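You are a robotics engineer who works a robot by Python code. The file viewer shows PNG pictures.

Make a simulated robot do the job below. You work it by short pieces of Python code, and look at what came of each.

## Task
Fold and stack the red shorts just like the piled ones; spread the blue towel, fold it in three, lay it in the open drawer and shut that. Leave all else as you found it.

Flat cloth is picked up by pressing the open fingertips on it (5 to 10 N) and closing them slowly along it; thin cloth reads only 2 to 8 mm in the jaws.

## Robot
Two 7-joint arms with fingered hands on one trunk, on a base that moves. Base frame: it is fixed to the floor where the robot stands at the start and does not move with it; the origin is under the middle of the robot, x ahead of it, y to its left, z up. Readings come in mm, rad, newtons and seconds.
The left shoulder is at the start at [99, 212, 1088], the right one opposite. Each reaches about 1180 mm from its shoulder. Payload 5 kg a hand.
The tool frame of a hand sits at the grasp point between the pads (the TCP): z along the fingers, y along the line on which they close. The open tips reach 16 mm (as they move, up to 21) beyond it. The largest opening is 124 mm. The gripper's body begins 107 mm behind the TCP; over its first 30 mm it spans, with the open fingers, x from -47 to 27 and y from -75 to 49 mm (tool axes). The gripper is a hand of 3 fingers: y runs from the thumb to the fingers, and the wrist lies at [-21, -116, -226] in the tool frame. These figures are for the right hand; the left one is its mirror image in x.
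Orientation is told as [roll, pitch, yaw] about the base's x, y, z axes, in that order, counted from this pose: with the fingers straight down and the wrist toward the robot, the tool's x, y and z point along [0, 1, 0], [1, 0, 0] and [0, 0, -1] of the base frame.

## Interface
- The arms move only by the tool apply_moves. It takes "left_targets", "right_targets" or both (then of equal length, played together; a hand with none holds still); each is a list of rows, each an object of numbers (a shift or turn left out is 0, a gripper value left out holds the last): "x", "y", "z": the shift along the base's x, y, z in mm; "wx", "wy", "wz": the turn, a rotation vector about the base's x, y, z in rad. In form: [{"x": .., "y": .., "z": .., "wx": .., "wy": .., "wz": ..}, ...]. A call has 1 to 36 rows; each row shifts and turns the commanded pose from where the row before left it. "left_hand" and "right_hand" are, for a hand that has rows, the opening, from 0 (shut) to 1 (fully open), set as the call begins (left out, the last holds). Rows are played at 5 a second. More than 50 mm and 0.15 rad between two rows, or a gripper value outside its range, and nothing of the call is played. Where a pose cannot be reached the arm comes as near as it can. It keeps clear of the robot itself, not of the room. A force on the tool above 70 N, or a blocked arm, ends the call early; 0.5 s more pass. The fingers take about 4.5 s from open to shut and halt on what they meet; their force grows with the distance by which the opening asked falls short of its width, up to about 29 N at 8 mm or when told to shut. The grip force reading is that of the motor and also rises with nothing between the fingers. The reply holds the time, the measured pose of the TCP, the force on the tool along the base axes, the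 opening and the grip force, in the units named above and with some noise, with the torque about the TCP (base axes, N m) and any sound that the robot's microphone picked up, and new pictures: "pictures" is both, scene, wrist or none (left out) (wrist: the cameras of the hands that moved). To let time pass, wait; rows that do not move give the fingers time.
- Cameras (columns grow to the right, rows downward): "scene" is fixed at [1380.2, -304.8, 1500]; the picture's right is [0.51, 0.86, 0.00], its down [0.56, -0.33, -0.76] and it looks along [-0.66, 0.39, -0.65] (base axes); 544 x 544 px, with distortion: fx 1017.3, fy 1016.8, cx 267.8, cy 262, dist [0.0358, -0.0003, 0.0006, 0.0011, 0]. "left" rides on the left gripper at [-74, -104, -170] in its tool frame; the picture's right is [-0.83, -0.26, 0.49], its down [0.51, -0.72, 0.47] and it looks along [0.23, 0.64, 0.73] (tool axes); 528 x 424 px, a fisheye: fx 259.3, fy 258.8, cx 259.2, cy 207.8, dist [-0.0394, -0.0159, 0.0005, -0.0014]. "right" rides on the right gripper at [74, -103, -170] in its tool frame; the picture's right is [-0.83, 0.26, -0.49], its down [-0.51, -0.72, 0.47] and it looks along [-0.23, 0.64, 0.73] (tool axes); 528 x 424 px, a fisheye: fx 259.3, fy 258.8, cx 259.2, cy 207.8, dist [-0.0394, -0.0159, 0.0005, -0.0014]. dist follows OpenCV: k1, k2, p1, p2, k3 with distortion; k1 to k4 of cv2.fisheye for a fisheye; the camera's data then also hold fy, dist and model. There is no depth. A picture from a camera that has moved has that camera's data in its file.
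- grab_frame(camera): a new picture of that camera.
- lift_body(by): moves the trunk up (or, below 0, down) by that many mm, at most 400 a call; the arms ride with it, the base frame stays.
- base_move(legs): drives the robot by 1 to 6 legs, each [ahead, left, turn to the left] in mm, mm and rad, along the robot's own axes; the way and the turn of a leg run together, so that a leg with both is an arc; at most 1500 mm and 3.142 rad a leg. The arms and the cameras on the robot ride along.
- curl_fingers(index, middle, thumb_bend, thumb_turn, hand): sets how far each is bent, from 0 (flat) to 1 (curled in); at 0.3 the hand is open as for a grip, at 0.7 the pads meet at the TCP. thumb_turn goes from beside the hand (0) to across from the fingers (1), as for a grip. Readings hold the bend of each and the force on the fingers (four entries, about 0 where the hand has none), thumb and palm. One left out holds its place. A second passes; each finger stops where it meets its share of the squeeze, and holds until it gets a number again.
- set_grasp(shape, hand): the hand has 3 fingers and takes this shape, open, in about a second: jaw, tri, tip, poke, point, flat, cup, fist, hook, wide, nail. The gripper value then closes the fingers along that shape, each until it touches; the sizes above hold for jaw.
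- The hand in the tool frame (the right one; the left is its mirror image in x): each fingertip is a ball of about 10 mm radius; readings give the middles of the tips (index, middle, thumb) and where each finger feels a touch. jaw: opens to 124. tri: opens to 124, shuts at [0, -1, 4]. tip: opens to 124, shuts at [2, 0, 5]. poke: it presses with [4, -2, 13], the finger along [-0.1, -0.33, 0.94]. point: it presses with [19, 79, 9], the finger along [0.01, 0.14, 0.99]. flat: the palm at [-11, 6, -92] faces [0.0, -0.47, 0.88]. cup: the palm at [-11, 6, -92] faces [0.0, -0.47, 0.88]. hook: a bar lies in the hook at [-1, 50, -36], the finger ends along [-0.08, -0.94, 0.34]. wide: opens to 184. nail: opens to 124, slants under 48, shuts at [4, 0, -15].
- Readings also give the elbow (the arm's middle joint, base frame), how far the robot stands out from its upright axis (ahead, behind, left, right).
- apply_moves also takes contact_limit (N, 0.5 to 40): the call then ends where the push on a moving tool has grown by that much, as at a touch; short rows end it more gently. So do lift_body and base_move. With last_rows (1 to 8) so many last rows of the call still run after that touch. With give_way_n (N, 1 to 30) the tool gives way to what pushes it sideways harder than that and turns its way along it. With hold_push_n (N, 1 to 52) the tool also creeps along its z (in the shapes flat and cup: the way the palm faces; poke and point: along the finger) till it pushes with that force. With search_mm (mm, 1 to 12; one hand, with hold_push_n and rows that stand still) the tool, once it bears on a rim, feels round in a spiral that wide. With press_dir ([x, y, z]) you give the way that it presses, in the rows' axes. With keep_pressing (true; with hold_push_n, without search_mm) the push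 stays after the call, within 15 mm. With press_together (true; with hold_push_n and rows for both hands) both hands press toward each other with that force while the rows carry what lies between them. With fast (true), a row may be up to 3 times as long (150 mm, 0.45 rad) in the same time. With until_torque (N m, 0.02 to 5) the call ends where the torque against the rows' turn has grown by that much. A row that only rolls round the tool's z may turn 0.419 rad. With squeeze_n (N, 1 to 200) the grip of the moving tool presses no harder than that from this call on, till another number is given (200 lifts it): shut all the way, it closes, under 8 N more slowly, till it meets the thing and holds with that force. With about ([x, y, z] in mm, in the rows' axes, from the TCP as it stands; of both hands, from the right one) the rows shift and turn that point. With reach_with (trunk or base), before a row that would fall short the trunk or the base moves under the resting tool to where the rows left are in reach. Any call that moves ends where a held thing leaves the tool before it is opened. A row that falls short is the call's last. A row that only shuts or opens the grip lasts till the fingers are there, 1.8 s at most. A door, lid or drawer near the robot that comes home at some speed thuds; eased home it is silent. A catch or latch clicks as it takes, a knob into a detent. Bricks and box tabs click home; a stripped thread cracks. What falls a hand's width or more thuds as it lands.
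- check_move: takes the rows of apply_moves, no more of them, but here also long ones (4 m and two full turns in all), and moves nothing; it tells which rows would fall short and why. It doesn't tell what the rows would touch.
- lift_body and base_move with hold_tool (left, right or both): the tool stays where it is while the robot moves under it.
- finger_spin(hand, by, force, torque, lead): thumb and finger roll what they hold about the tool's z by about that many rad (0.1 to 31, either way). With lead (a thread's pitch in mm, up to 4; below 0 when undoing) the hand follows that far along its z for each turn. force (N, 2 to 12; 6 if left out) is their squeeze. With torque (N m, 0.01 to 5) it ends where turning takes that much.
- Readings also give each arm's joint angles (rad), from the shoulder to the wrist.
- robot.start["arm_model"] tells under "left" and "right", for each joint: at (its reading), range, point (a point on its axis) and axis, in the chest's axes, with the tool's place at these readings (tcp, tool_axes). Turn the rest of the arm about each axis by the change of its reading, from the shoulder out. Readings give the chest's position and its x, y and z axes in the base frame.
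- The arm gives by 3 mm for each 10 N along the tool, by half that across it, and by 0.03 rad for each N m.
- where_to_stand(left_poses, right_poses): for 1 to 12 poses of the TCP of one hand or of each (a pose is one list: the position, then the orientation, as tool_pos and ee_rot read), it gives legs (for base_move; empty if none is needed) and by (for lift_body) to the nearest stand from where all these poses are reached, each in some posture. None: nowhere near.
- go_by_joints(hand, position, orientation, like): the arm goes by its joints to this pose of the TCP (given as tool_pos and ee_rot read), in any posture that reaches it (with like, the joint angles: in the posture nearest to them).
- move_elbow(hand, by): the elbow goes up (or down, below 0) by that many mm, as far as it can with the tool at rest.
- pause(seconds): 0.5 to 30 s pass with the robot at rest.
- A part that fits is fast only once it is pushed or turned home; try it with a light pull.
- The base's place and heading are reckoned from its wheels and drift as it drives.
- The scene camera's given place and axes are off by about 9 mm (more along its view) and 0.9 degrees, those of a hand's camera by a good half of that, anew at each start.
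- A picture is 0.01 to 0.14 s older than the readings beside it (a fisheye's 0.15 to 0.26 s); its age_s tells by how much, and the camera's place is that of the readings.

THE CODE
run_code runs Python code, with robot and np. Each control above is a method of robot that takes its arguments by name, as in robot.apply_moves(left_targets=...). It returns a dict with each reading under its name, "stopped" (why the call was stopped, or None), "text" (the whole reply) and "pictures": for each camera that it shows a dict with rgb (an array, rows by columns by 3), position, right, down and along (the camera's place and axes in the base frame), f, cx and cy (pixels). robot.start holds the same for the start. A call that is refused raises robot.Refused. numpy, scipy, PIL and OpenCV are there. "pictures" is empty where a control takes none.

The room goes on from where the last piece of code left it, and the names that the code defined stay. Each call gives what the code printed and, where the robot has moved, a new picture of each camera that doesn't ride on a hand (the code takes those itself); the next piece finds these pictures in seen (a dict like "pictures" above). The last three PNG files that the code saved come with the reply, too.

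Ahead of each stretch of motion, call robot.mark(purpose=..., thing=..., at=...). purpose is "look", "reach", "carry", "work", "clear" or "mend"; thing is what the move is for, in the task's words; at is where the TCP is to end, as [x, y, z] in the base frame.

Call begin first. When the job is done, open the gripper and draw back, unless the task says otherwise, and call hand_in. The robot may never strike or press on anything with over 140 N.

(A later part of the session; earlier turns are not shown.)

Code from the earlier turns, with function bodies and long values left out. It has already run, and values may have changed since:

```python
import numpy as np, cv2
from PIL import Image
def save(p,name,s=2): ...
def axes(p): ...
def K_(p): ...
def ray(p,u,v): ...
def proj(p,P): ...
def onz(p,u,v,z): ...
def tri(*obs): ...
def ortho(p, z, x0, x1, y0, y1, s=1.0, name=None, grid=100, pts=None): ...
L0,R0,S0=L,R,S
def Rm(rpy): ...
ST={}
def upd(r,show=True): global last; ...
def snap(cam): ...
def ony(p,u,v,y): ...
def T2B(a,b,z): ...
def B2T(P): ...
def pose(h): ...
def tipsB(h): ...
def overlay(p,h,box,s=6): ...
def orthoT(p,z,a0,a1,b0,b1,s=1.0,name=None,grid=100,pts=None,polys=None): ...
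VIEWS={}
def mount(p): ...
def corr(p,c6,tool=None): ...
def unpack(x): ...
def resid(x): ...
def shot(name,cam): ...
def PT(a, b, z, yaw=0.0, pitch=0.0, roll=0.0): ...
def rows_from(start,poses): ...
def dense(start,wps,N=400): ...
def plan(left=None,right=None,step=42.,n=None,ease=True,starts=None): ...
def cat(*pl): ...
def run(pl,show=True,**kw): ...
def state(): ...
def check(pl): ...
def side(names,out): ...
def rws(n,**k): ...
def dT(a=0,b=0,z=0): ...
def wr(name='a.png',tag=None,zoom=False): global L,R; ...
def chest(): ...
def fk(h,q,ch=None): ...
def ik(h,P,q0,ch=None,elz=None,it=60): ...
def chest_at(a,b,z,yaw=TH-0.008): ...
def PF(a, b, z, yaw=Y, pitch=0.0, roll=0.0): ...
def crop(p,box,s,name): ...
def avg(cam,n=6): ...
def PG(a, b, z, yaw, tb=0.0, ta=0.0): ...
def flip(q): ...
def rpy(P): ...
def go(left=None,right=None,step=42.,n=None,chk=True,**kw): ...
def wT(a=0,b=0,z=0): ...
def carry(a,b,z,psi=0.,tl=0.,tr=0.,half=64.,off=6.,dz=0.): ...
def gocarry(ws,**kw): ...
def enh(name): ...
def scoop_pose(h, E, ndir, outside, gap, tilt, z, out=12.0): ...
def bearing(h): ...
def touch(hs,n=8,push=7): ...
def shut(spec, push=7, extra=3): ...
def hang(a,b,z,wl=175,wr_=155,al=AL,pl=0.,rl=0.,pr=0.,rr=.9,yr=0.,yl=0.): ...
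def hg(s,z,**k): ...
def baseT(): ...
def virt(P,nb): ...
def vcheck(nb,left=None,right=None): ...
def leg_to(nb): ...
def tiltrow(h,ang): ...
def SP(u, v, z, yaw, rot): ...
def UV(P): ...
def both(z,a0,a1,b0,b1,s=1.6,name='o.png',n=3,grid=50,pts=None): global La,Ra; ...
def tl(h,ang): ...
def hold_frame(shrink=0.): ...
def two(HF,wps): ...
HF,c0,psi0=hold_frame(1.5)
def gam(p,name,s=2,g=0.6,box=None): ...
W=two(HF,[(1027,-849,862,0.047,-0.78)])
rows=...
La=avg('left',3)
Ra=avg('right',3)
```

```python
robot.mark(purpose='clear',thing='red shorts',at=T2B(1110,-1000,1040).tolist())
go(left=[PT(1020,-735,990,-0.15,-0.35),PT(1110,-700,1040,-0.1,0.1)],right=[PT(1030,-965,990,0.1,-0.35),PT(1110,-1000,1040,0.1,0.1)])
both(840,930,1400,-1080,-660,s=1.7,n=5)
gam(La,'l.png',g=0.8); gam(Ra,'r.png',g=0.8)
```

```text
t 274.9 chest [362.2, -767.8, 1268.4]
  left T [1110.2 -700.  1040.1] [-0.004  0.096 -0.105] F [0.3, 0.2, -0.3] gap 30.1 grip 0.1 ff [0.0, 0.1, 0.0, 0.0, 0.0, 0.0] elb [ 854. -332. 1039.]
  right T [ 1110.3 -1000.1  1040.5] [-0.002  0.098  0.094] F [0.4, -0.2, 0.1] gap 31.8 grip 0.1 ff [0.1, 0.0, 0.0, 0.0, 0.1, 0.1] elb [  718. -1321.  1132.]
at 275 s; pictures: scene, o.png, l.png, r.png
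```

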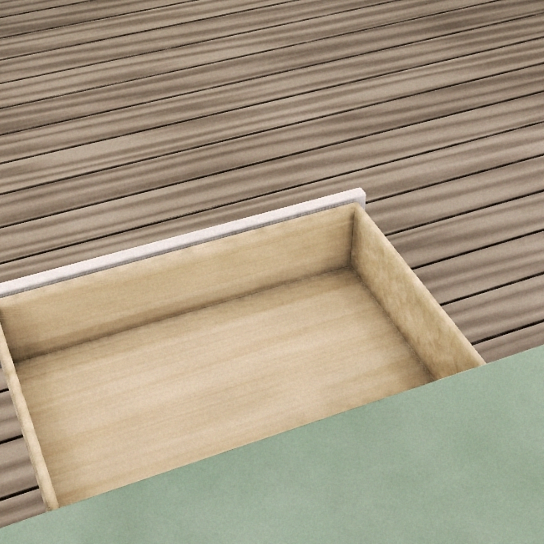

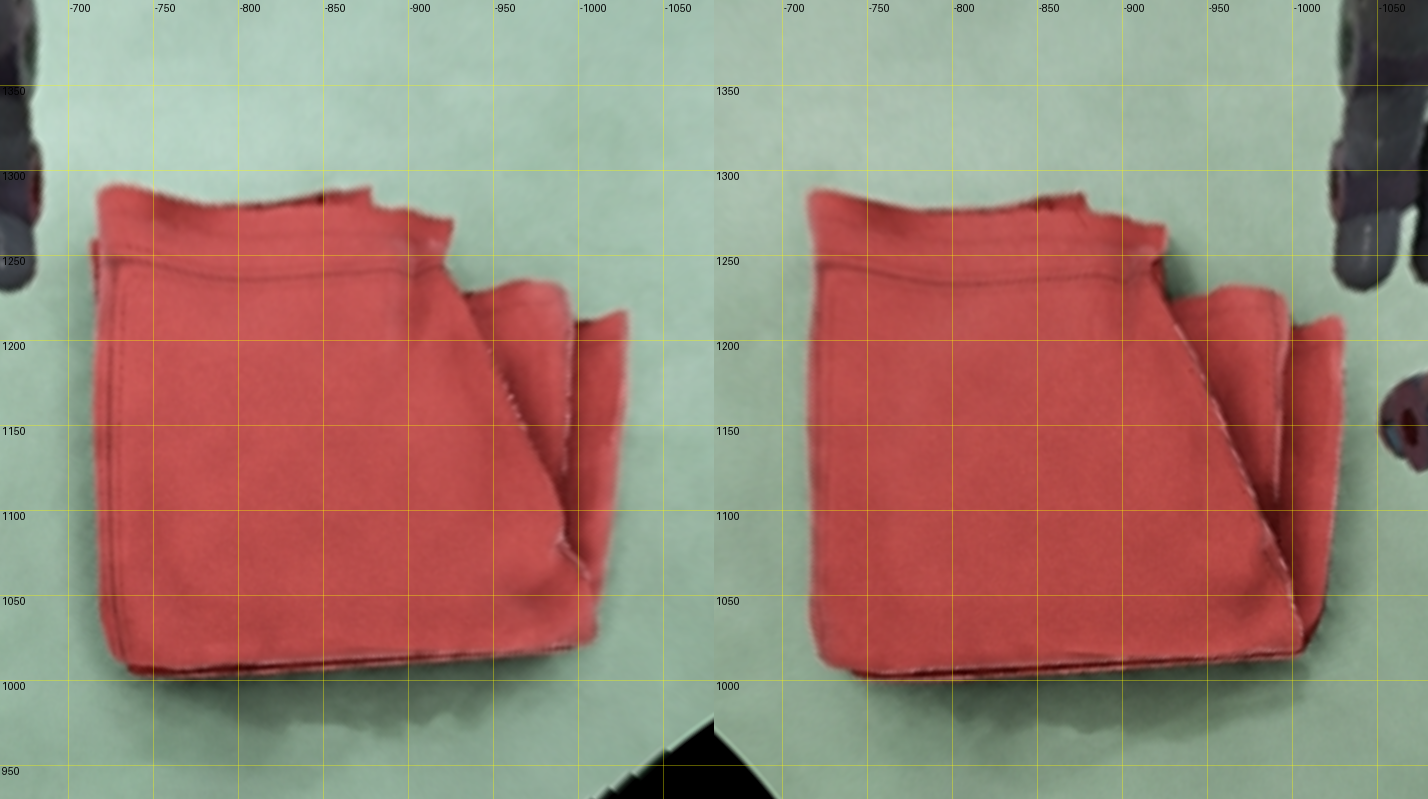

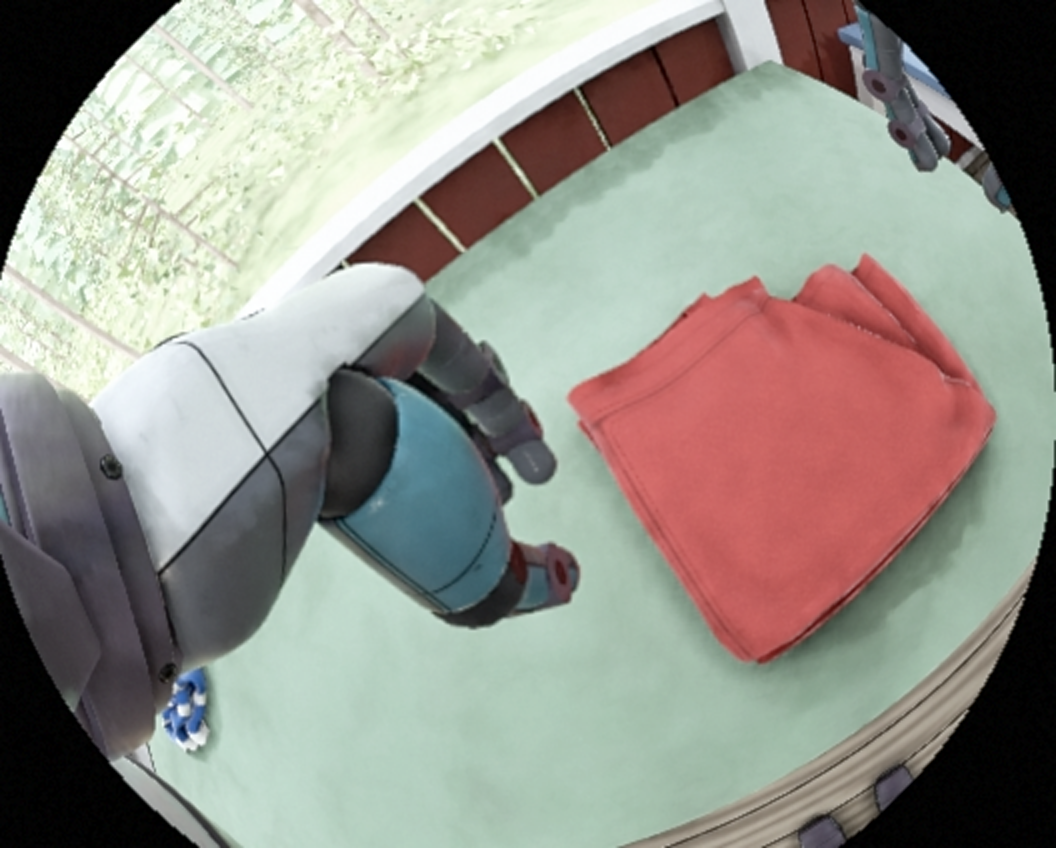

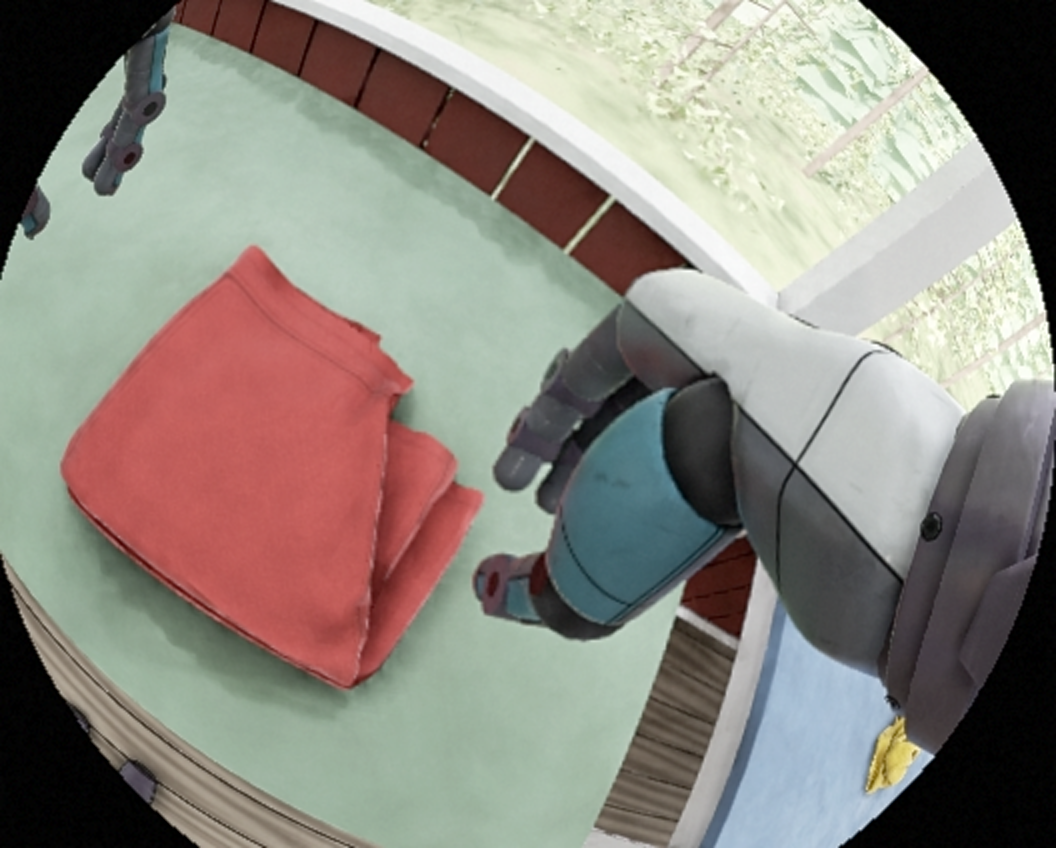

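```python
VIEWS['Lstack']=La; VIEWS['Rstack']=Ra
for k in ['L0','R0','L1','R1','L2','R2','L3','R3']: print(k,B2T(VIEWS[k]['position']).round())
def sheet(keys,name,s=1.4):
    ims=[cv2.resize(VIEWS[k]['rgb'],None,fx=s,fy=s,interpolation=cv2.INTER_CUBIC) for k in keys]
    Image.fromarray(np.vstack([np.hstack(ims[i:i+2]) for i in range(0,len(ims),2)])).save(name)
sheet(['L0','R0','L1','R1'],'a.png'); sheet(['L2','R2','L3','R3'],'b.png')
print(type(S0), S0.keys() if isinstance(S0,dict) else '')
```

```text
L0 [631. 277. 989.]
R0 [ 559. -117. 1033.]
L1 [ 632.  277. 1228.]
R1 [ 561. -117. 1271.]
L2 [ 826. -458. 1229.]
R2 [ 709. -841. 1272.]
L3 [1240. -312. 1229.]
R3 [1119. -694. 1273.]
<class 'dict'> dict_keys(['position', 'right', 'down', 'along', 'f', 'cx', 'cy', 'fy', 'dist', 'model', 'age_s', 'rgb'])
at 275 s; pictures: a.png, b.png
```

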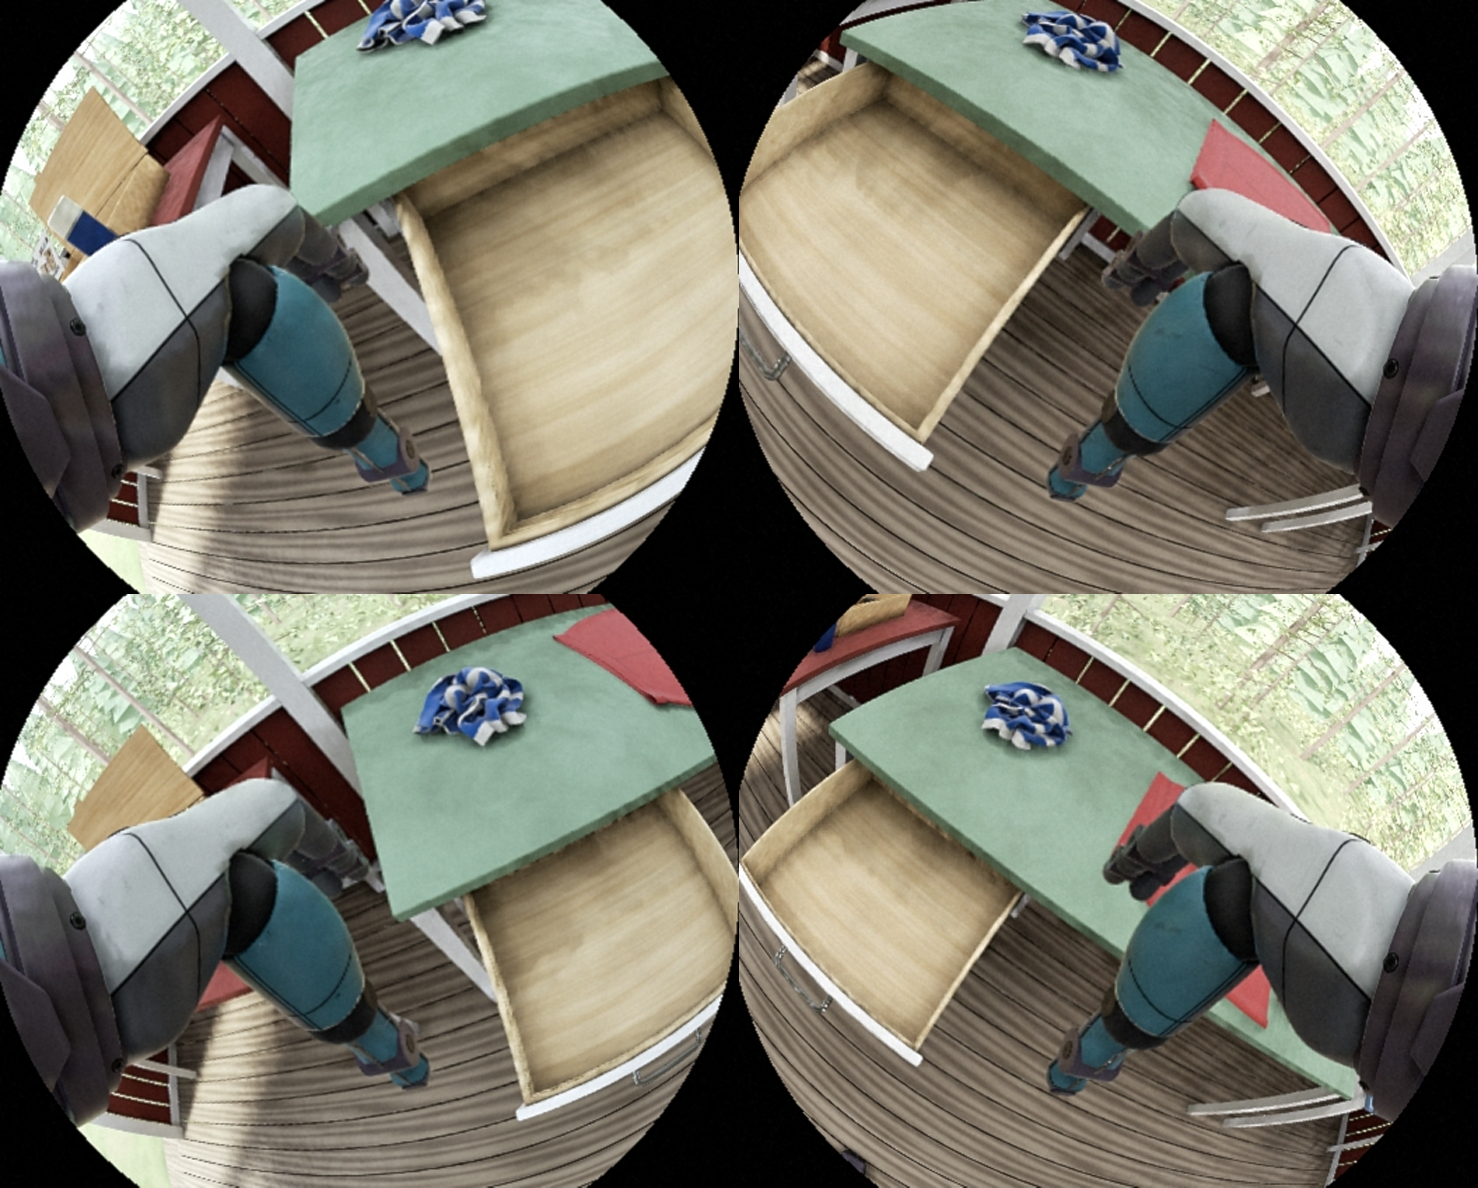

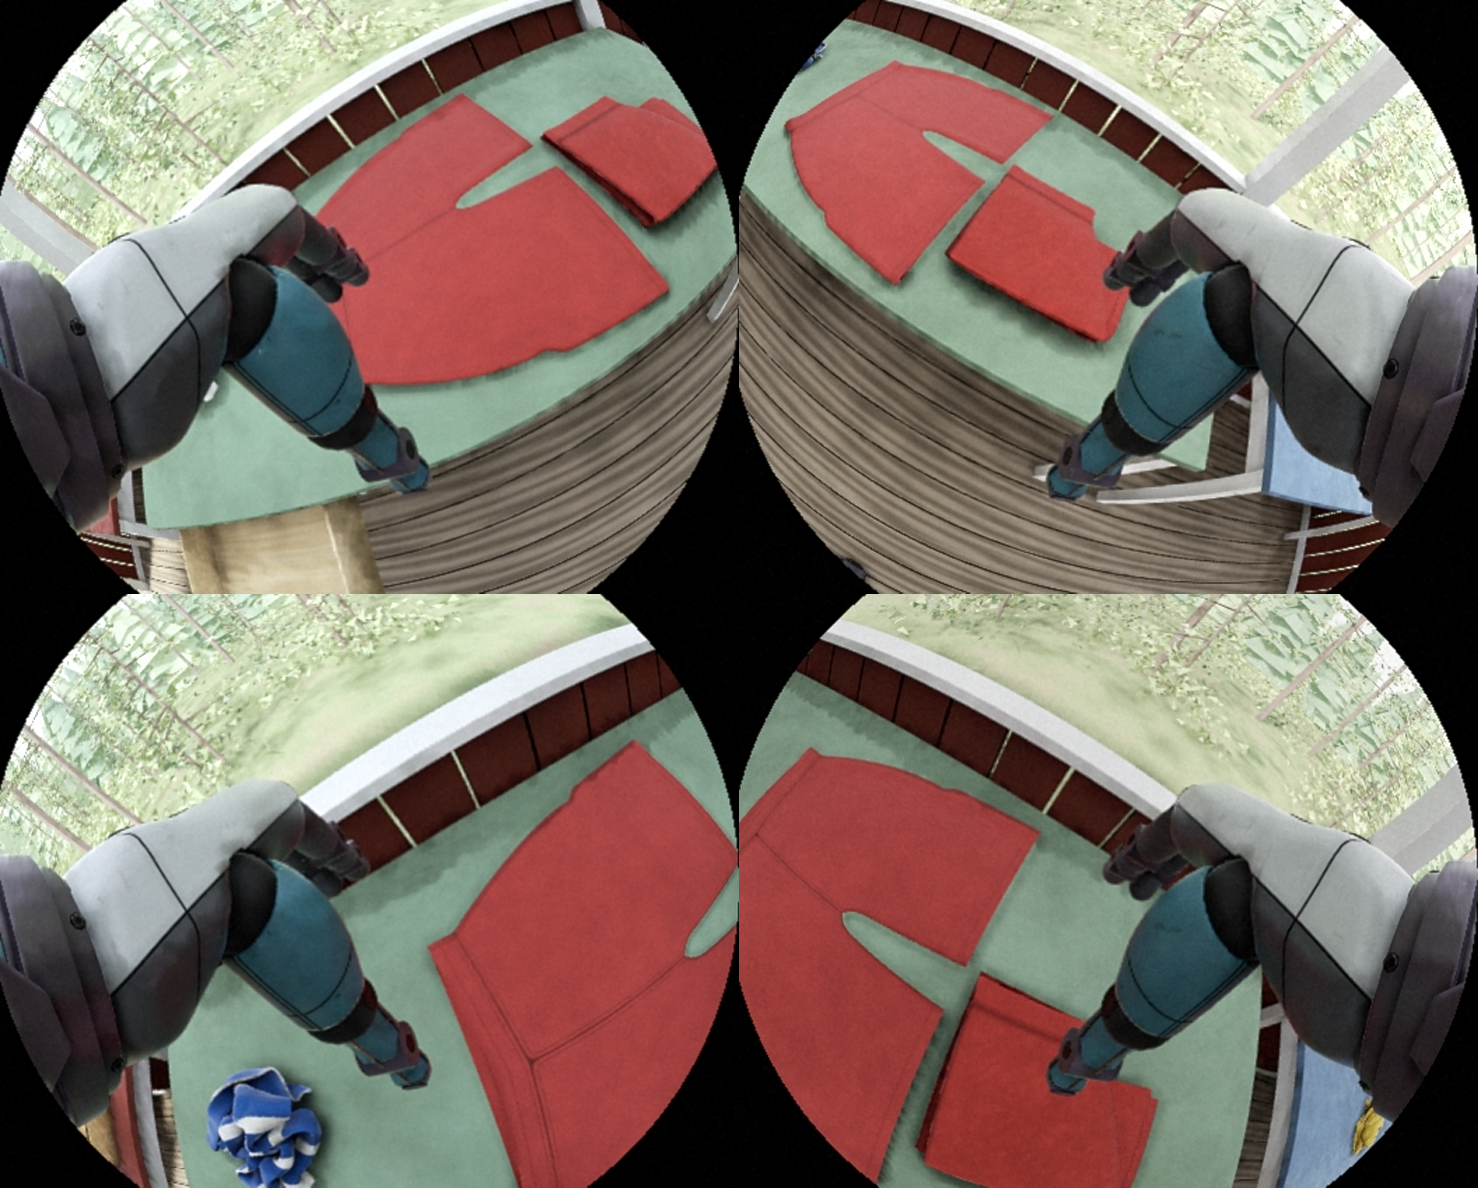

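```python
V=VIEWS; k=1.4
def T3(*o):
    X,res=tri(*o); return B2T(X).round(),res
print('front panel left', T3((V['L0'],473/k,578/k),(V['L1'],518/k,525/k),(S0,362,188)))
print('front panel right', T3((V['R0'],183/k,471/k),(V['R1'],178/k,471/k)))
print('floor front left', T3((V['L0'],514/k,513/k),(S0,351,266)))
print('floor back left', T3((V['L0'],425/k,222/k),(V['R0'],146/k,103/k)))
print('wall top front left', T3((V['L0'],503/k,535/k),(S0,355,207)))
print('handle left', T3((V['L1'],636/k,488/k),(V['R1'],38/k,362/k)))
print('handle right', T3((V['R0'],32/k,378/k),(V['R1'],84/k,415/k),(V['L1'],703/k,449/k)))
orthoT(V['R1'],755,480,1000,-250,450,1.4,'a.png',50); orthoT(V['L1'],755,480,1000,-250,450,1.4,'b.png',50); orthoT(S0,755,480,1000,-250,450,1.4,'c.png',50)
```

```text
front panel left (array([590., 334., 813.]), array([6.4, 1.9, 6.6]))
front panel right (array([ 579., -128.,  503.]), array([1.9, 1.9]))
floor front left (array([615., 317., 722.]), array([2.5, 2.5]))
floor back left (array([979., 318., 645.]), array([0.3, 0.3]))
wall top front left (array([612., 315., 808.]), array([5.6, 5.6]))
handle left (array([552., 171., 691.]), array([1.5, 1.5]))
handle right (array([542.,  46., 699.]), array([4. , 7.4, 3.6]))
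at 275 s; pictures: a.png, b.png, c.png
```

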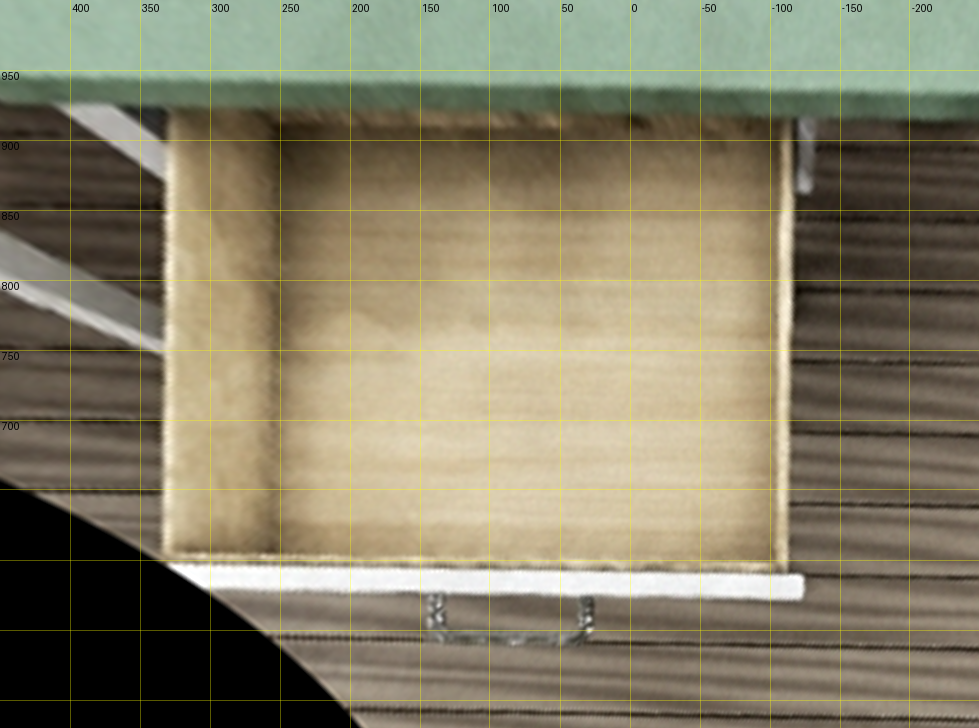

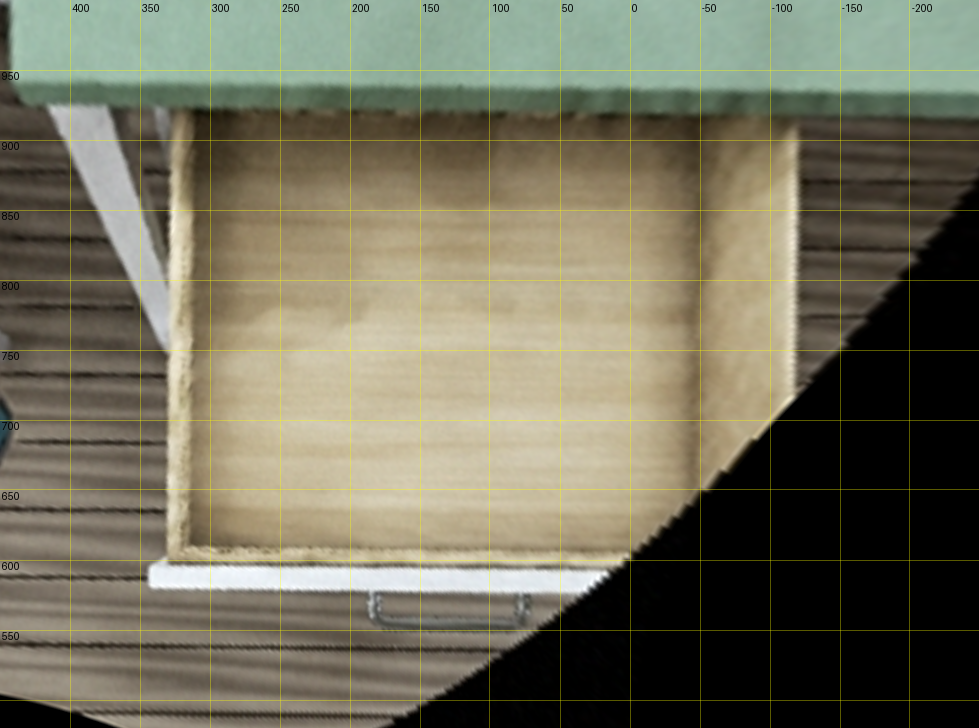

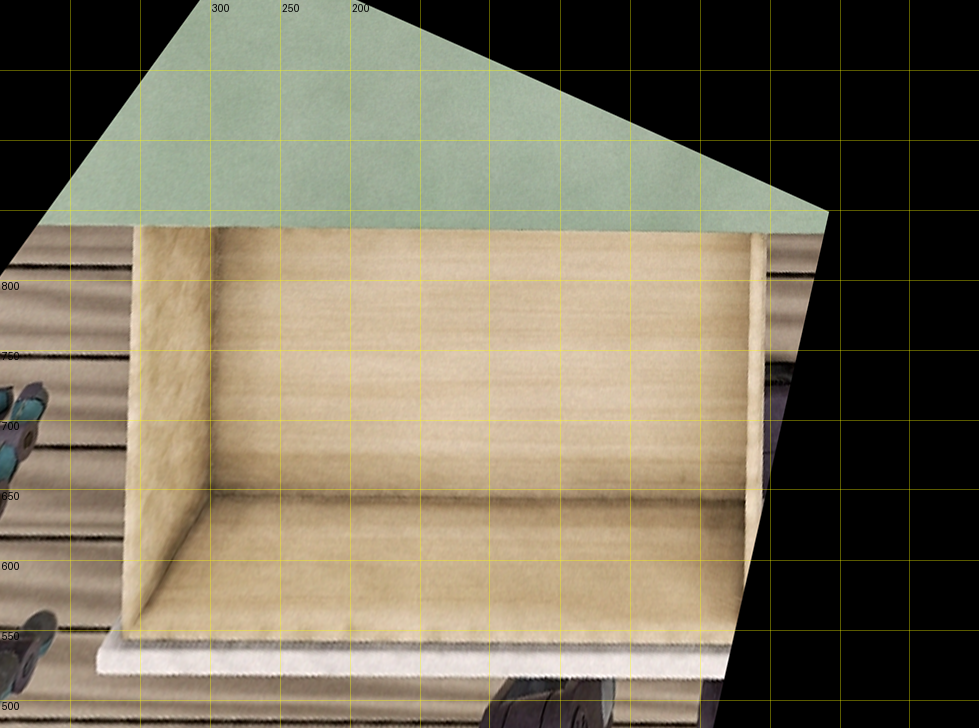

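```python
r=robot.check_move(left_targets=[dT(0)]); 
print({k:v for k,v in ST.items() if k not in('text','pictures')})
crop(V['L3'],(135,325,245,424),8,'a.png'); crop(V['L1'],(285,42,385,120),9,'b.png'); crop(V['R1'],(160,52,250,122),10,'c.png')
```

```text
{'stopped': None, 'clock': 274.9, 'left_tool_pos': [1020.9, -824.8, 1040.1], 'left_ee_rot': [-0.004, 0.096, -0.222], 'left_force': [0.3, 0.2, -0.3], 'left_moment': [-0.04, 0.05, -0.03], 'left_finger_gap': 30.1, 'left_grip_force': 0.1, 'left_shape': 'jaw', 'left_bend': [0.61, 0.6, 0.61, 1.0], 'left_finger forces': [0.0, 0.1, 0.0, 0.0, 0.0, 0.0], 'left_fingertips': [[-8.3, 24.2, 5.5], [15.2, 25.6, 5.0], [-0.1, -26.7, 4.0]], 'left_joint angles': [1.442, 0.431, -0.824, 1.953, 0.688, -1.854, 0.88], 'left_elbow': [809.9, -429.1, 1038.9], 'right_tool_pos': [986.0, -1122.9, 1040.5], 'right_ee_rot': [-0.002, 0.098, -0.023], 'right_force': [0.4, -0.2, 0.1], 'right_moment': [0.02, 0.08, 0.02], 'right_finger_gap': 31.8, 'right_grip_force': 0.1, 'right_shape': 'jaw', 'right_bend': [0.6, 0.6, 0.59, 1.0], 'right_finger forces': [0.1, 0.0, 0.0, 0.0, 0.1, 0.1], 'right_fingertips': [[9.0, 25.3, 5.0], [-14.8, 25.3, 4.8], [0.2, -25.3, 3.1]], 'right_joint angles': [1.452, 1.004, -0.826, 1.995, 1.031, -1.508, 0.705], 'right_elbow': [559.1, -1395.8, 1132.0], 'trunk travel left (down, up)': [-453.0, 111.0], 'robot x, y, heading': [312.1, -761.8, -0.112], 'stands out': [790.0, 260.0, 480.0, 690.0], 'chest position': [362.2, -767.8, 1268.4], 'chest axes': [[0.8974, -0.1029, -0.429], [0.1139, 0.9935, -0.0001], [0.4262, -0.0488, 0.9033]], "left joints allow a turn about the tool's z of": [3.84, -2.269], "right joints allow a turn about the tool's z of": [2.443, -3.491], 'stopped in row 6 (left hand)': "the force on the tool changed by as much as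 was asked; the commanded pose now lies on the row's line, as far along as the tool got", 'left_mean force': [-1.14, -2.04, 7.87], 'right_mean force': [1.79, 1.72, 8.12], 'stopped in row 7 (right hand)': "the force on the tool changed by as much as was asked; the commanded pose now lies on the row's line, as far along as the tool got", 'left_touch': [None, None, [-3.4, -19.8, 16.8]], 'right_touch': [None, None, [5.3, -35.5, 9.2]], 'stopped in row 8 (left hand)': "the force on the tool changed by as much as was asked; the commanded pose now lies on the row's line, as far along as the tool got", 'moved under the tool (ahead, left, up)': [0.0, 0.0, -100.0], 'stopped in row 8 (right hand)': "the force on the tool changed by as much as was asked; the commanded pose now lies on the row's line, as far along as the tool got", 'right hand out of reach, approached as far as the arm can': 'row 2 (row 2: the arm is stretched; short by 0.0 mm and 0.0 rad)', 'stopped in row 5 (left hand)': "the force on the tool changed by as much as was asked; the commanded pose now lies on the row's line, as far along as the tool got"}
at 275 s; pictures: scene, a.png, b.png, c.png
```

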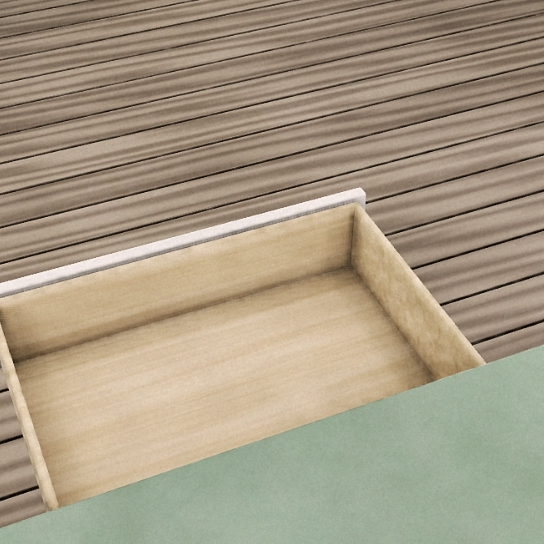

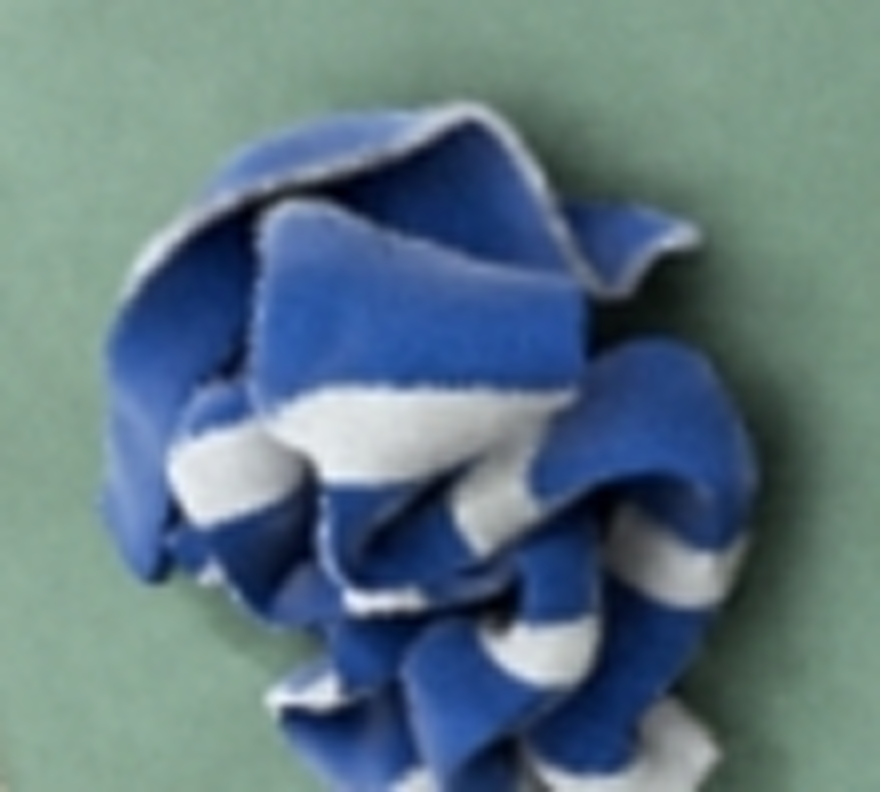

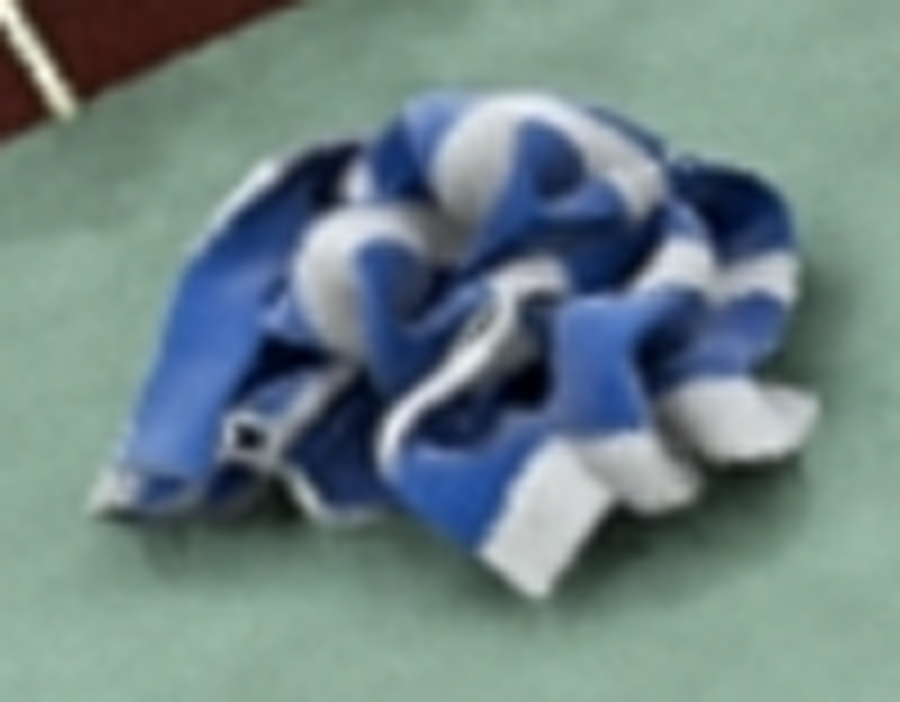

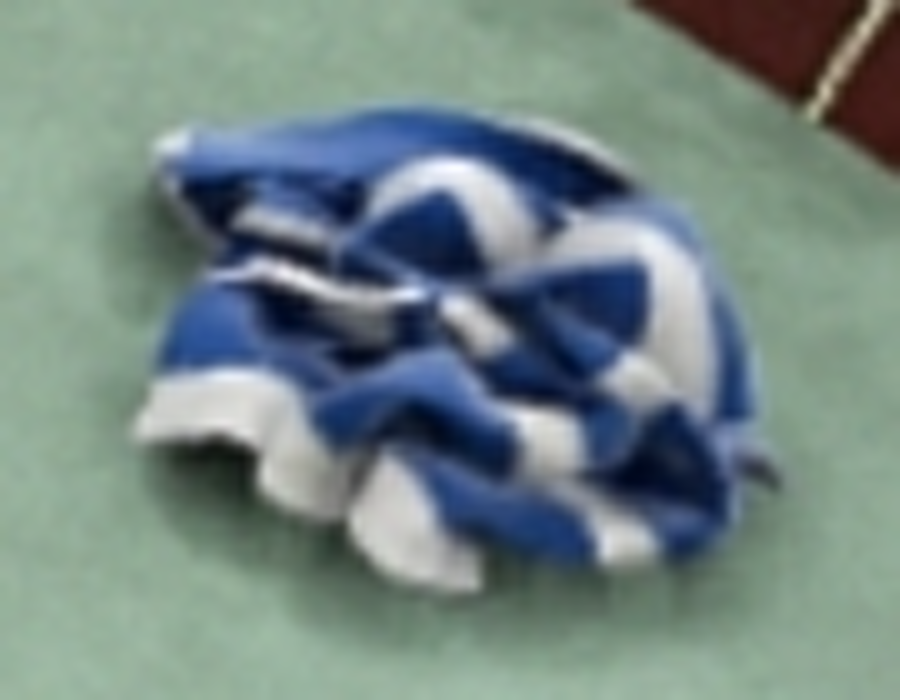

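```python
robot.mark(purpose='reach',thing='blue towel',at=T2B(1220,-167,1040).tolist())
r=upd(robot.base_move(legs=[leg_to((555,-430,0.35))]),True); print(r['stopped'],baseT())
Wl=[PT(1230,230,1000,0.0,0.1)]; Wr=[PT(1290,-60,1000,0.5,0.1)]
print(robot.check_move(**plan(left=Wl,right=Wr))['text'])
wr(tag='t0')
```

```text
t 277.9 stopped: None
  left [1191.4, -313.0, 1040.5] [-0.002, 0.094, 0.115] F [0.3, 0.1, -0.2] gap 30.1 grip 0.0 elb [861.9, -7.9, 1039.1]
  right [1257.1, -606.7, 1041.7] [-0.002, 0.096, 0.312] F [0.3, -0.1, 0.5] gap 31.8 grip 0.2 elb [945.0, -1004.1, 1132.0]
None (np.float64(553.6354920444033), np.float64(-422.7626307382802), 0.34)
every row is in reach
left fingertips at the last pose, as now bent (base frame): [[1271.0, 75.0, 992.0], [1275.0, 98.0, 992.0], [1223.0, 89.0, 998.0]]
right fingertips at the last pose, as now bent (base frame): [[1294.0, -193.0, 992.0], [1303.0, -214.0, 992.0], [1250.0, -219.0, 999.0]]
at 278 s; pictures: scene, l.png, r.png
```

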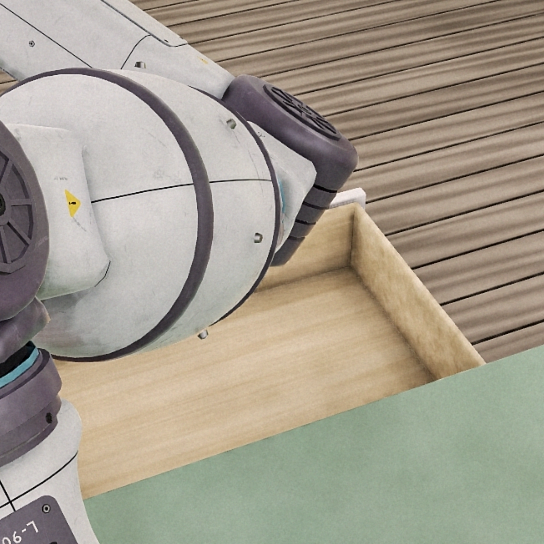

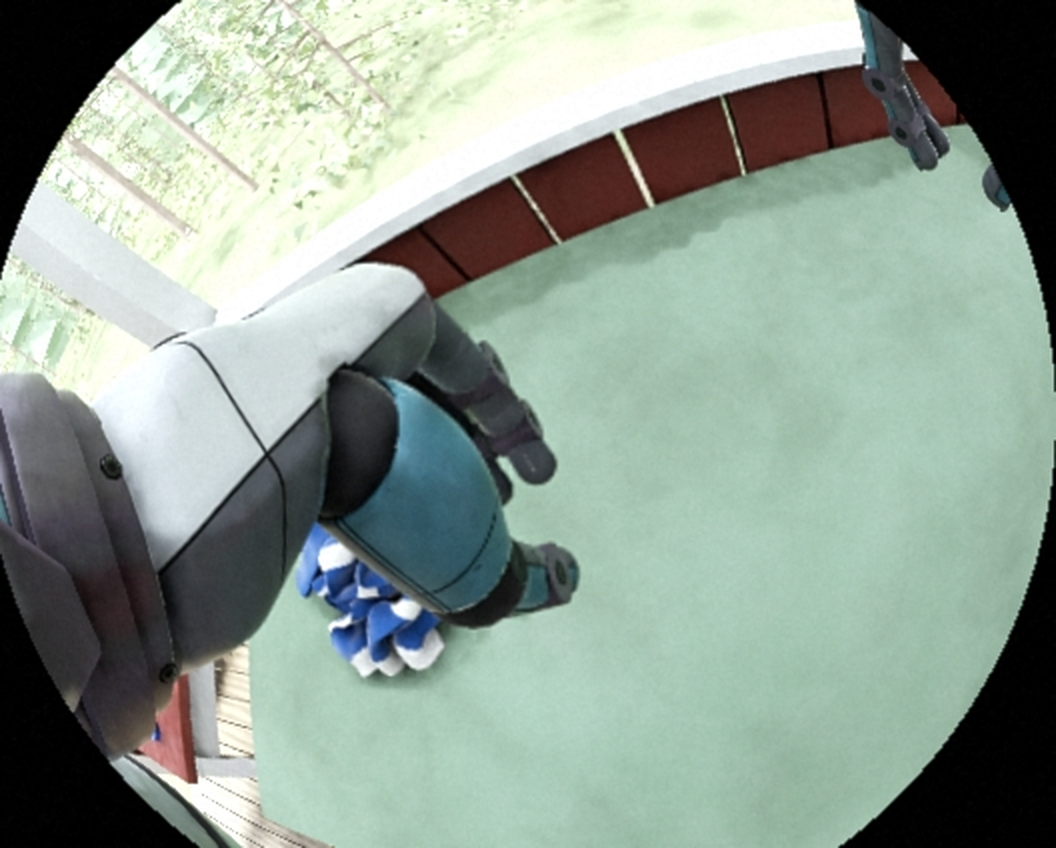

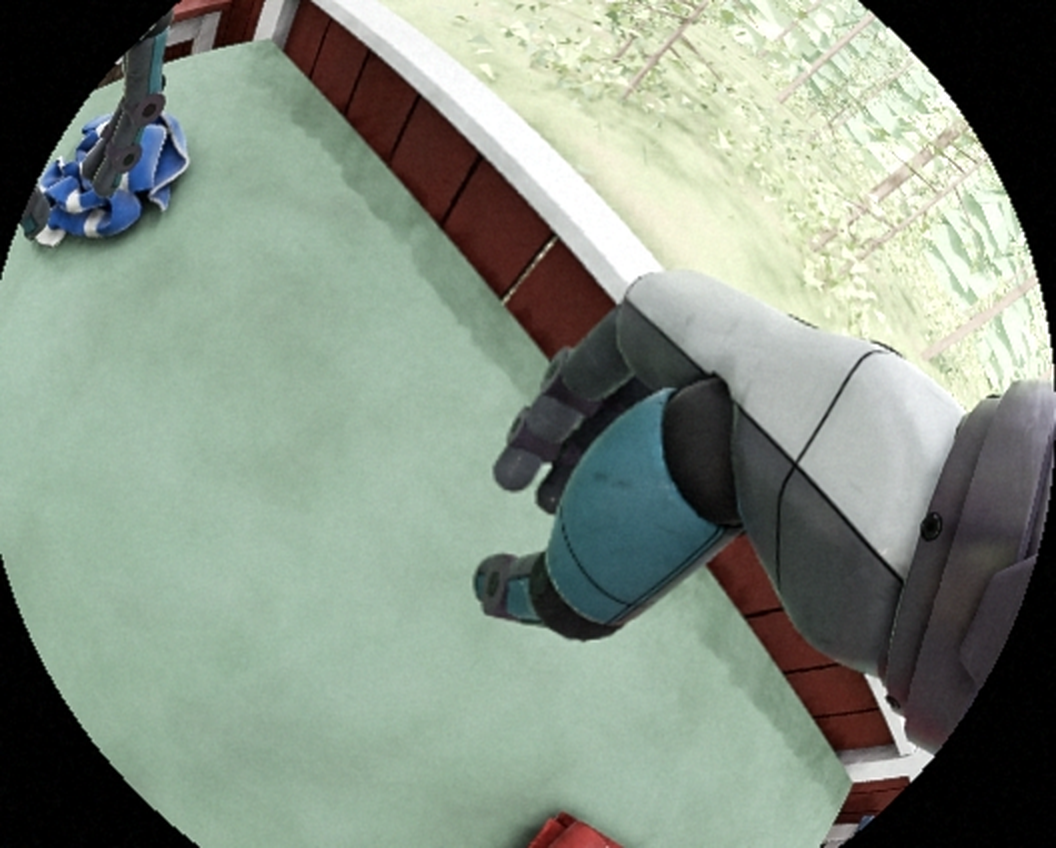

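```python
robot.mark(purpose='reach',thing='blue towel',at=T2B(1190,220,950).tolist())
go(left=[PT(1190,50,990,0.1,0.1),PT(1200,225,950,0.05,0.1)],right=[PT(1270,-230,975,0.5,0.1),PT(1260,-45,950,0.5,0.1)],left_hand=0.32,right_hand=0.32)
both(820,1050,1480,-80,340,s=1.7,n=5)
VIEWS['Lt1']=La;VIEWS['Rt1']=Ra
gam(La,'l.png',g=0.8); gam(Ra,'r.png',g=0.8)
```

```text
t 281.2 chest [552.2, -475.8, 1268.5]
  left T [1200.9  226.2  949.8] [0.004 0.101 0.048] F [0.1, 0.2, -0.6] gap 38.1 grip 0.1 ff [0.1, 0.1, 0.0, 0.0, 0.0, 0.1] elb [ 683.  214. 1062.]
  right T [1260.7  -43.5  949.8] [-0.002  0.099  0.503] F [0.4, -0.3, 0.4] gap 39.4 grip 0.0 ff [0.0, 0.0, 0.0, 0.0, 0.1, 0.1] elb [1125. -529. 1068.]
at 281 s; pictures: scene, o.png, l.png, r.png
```

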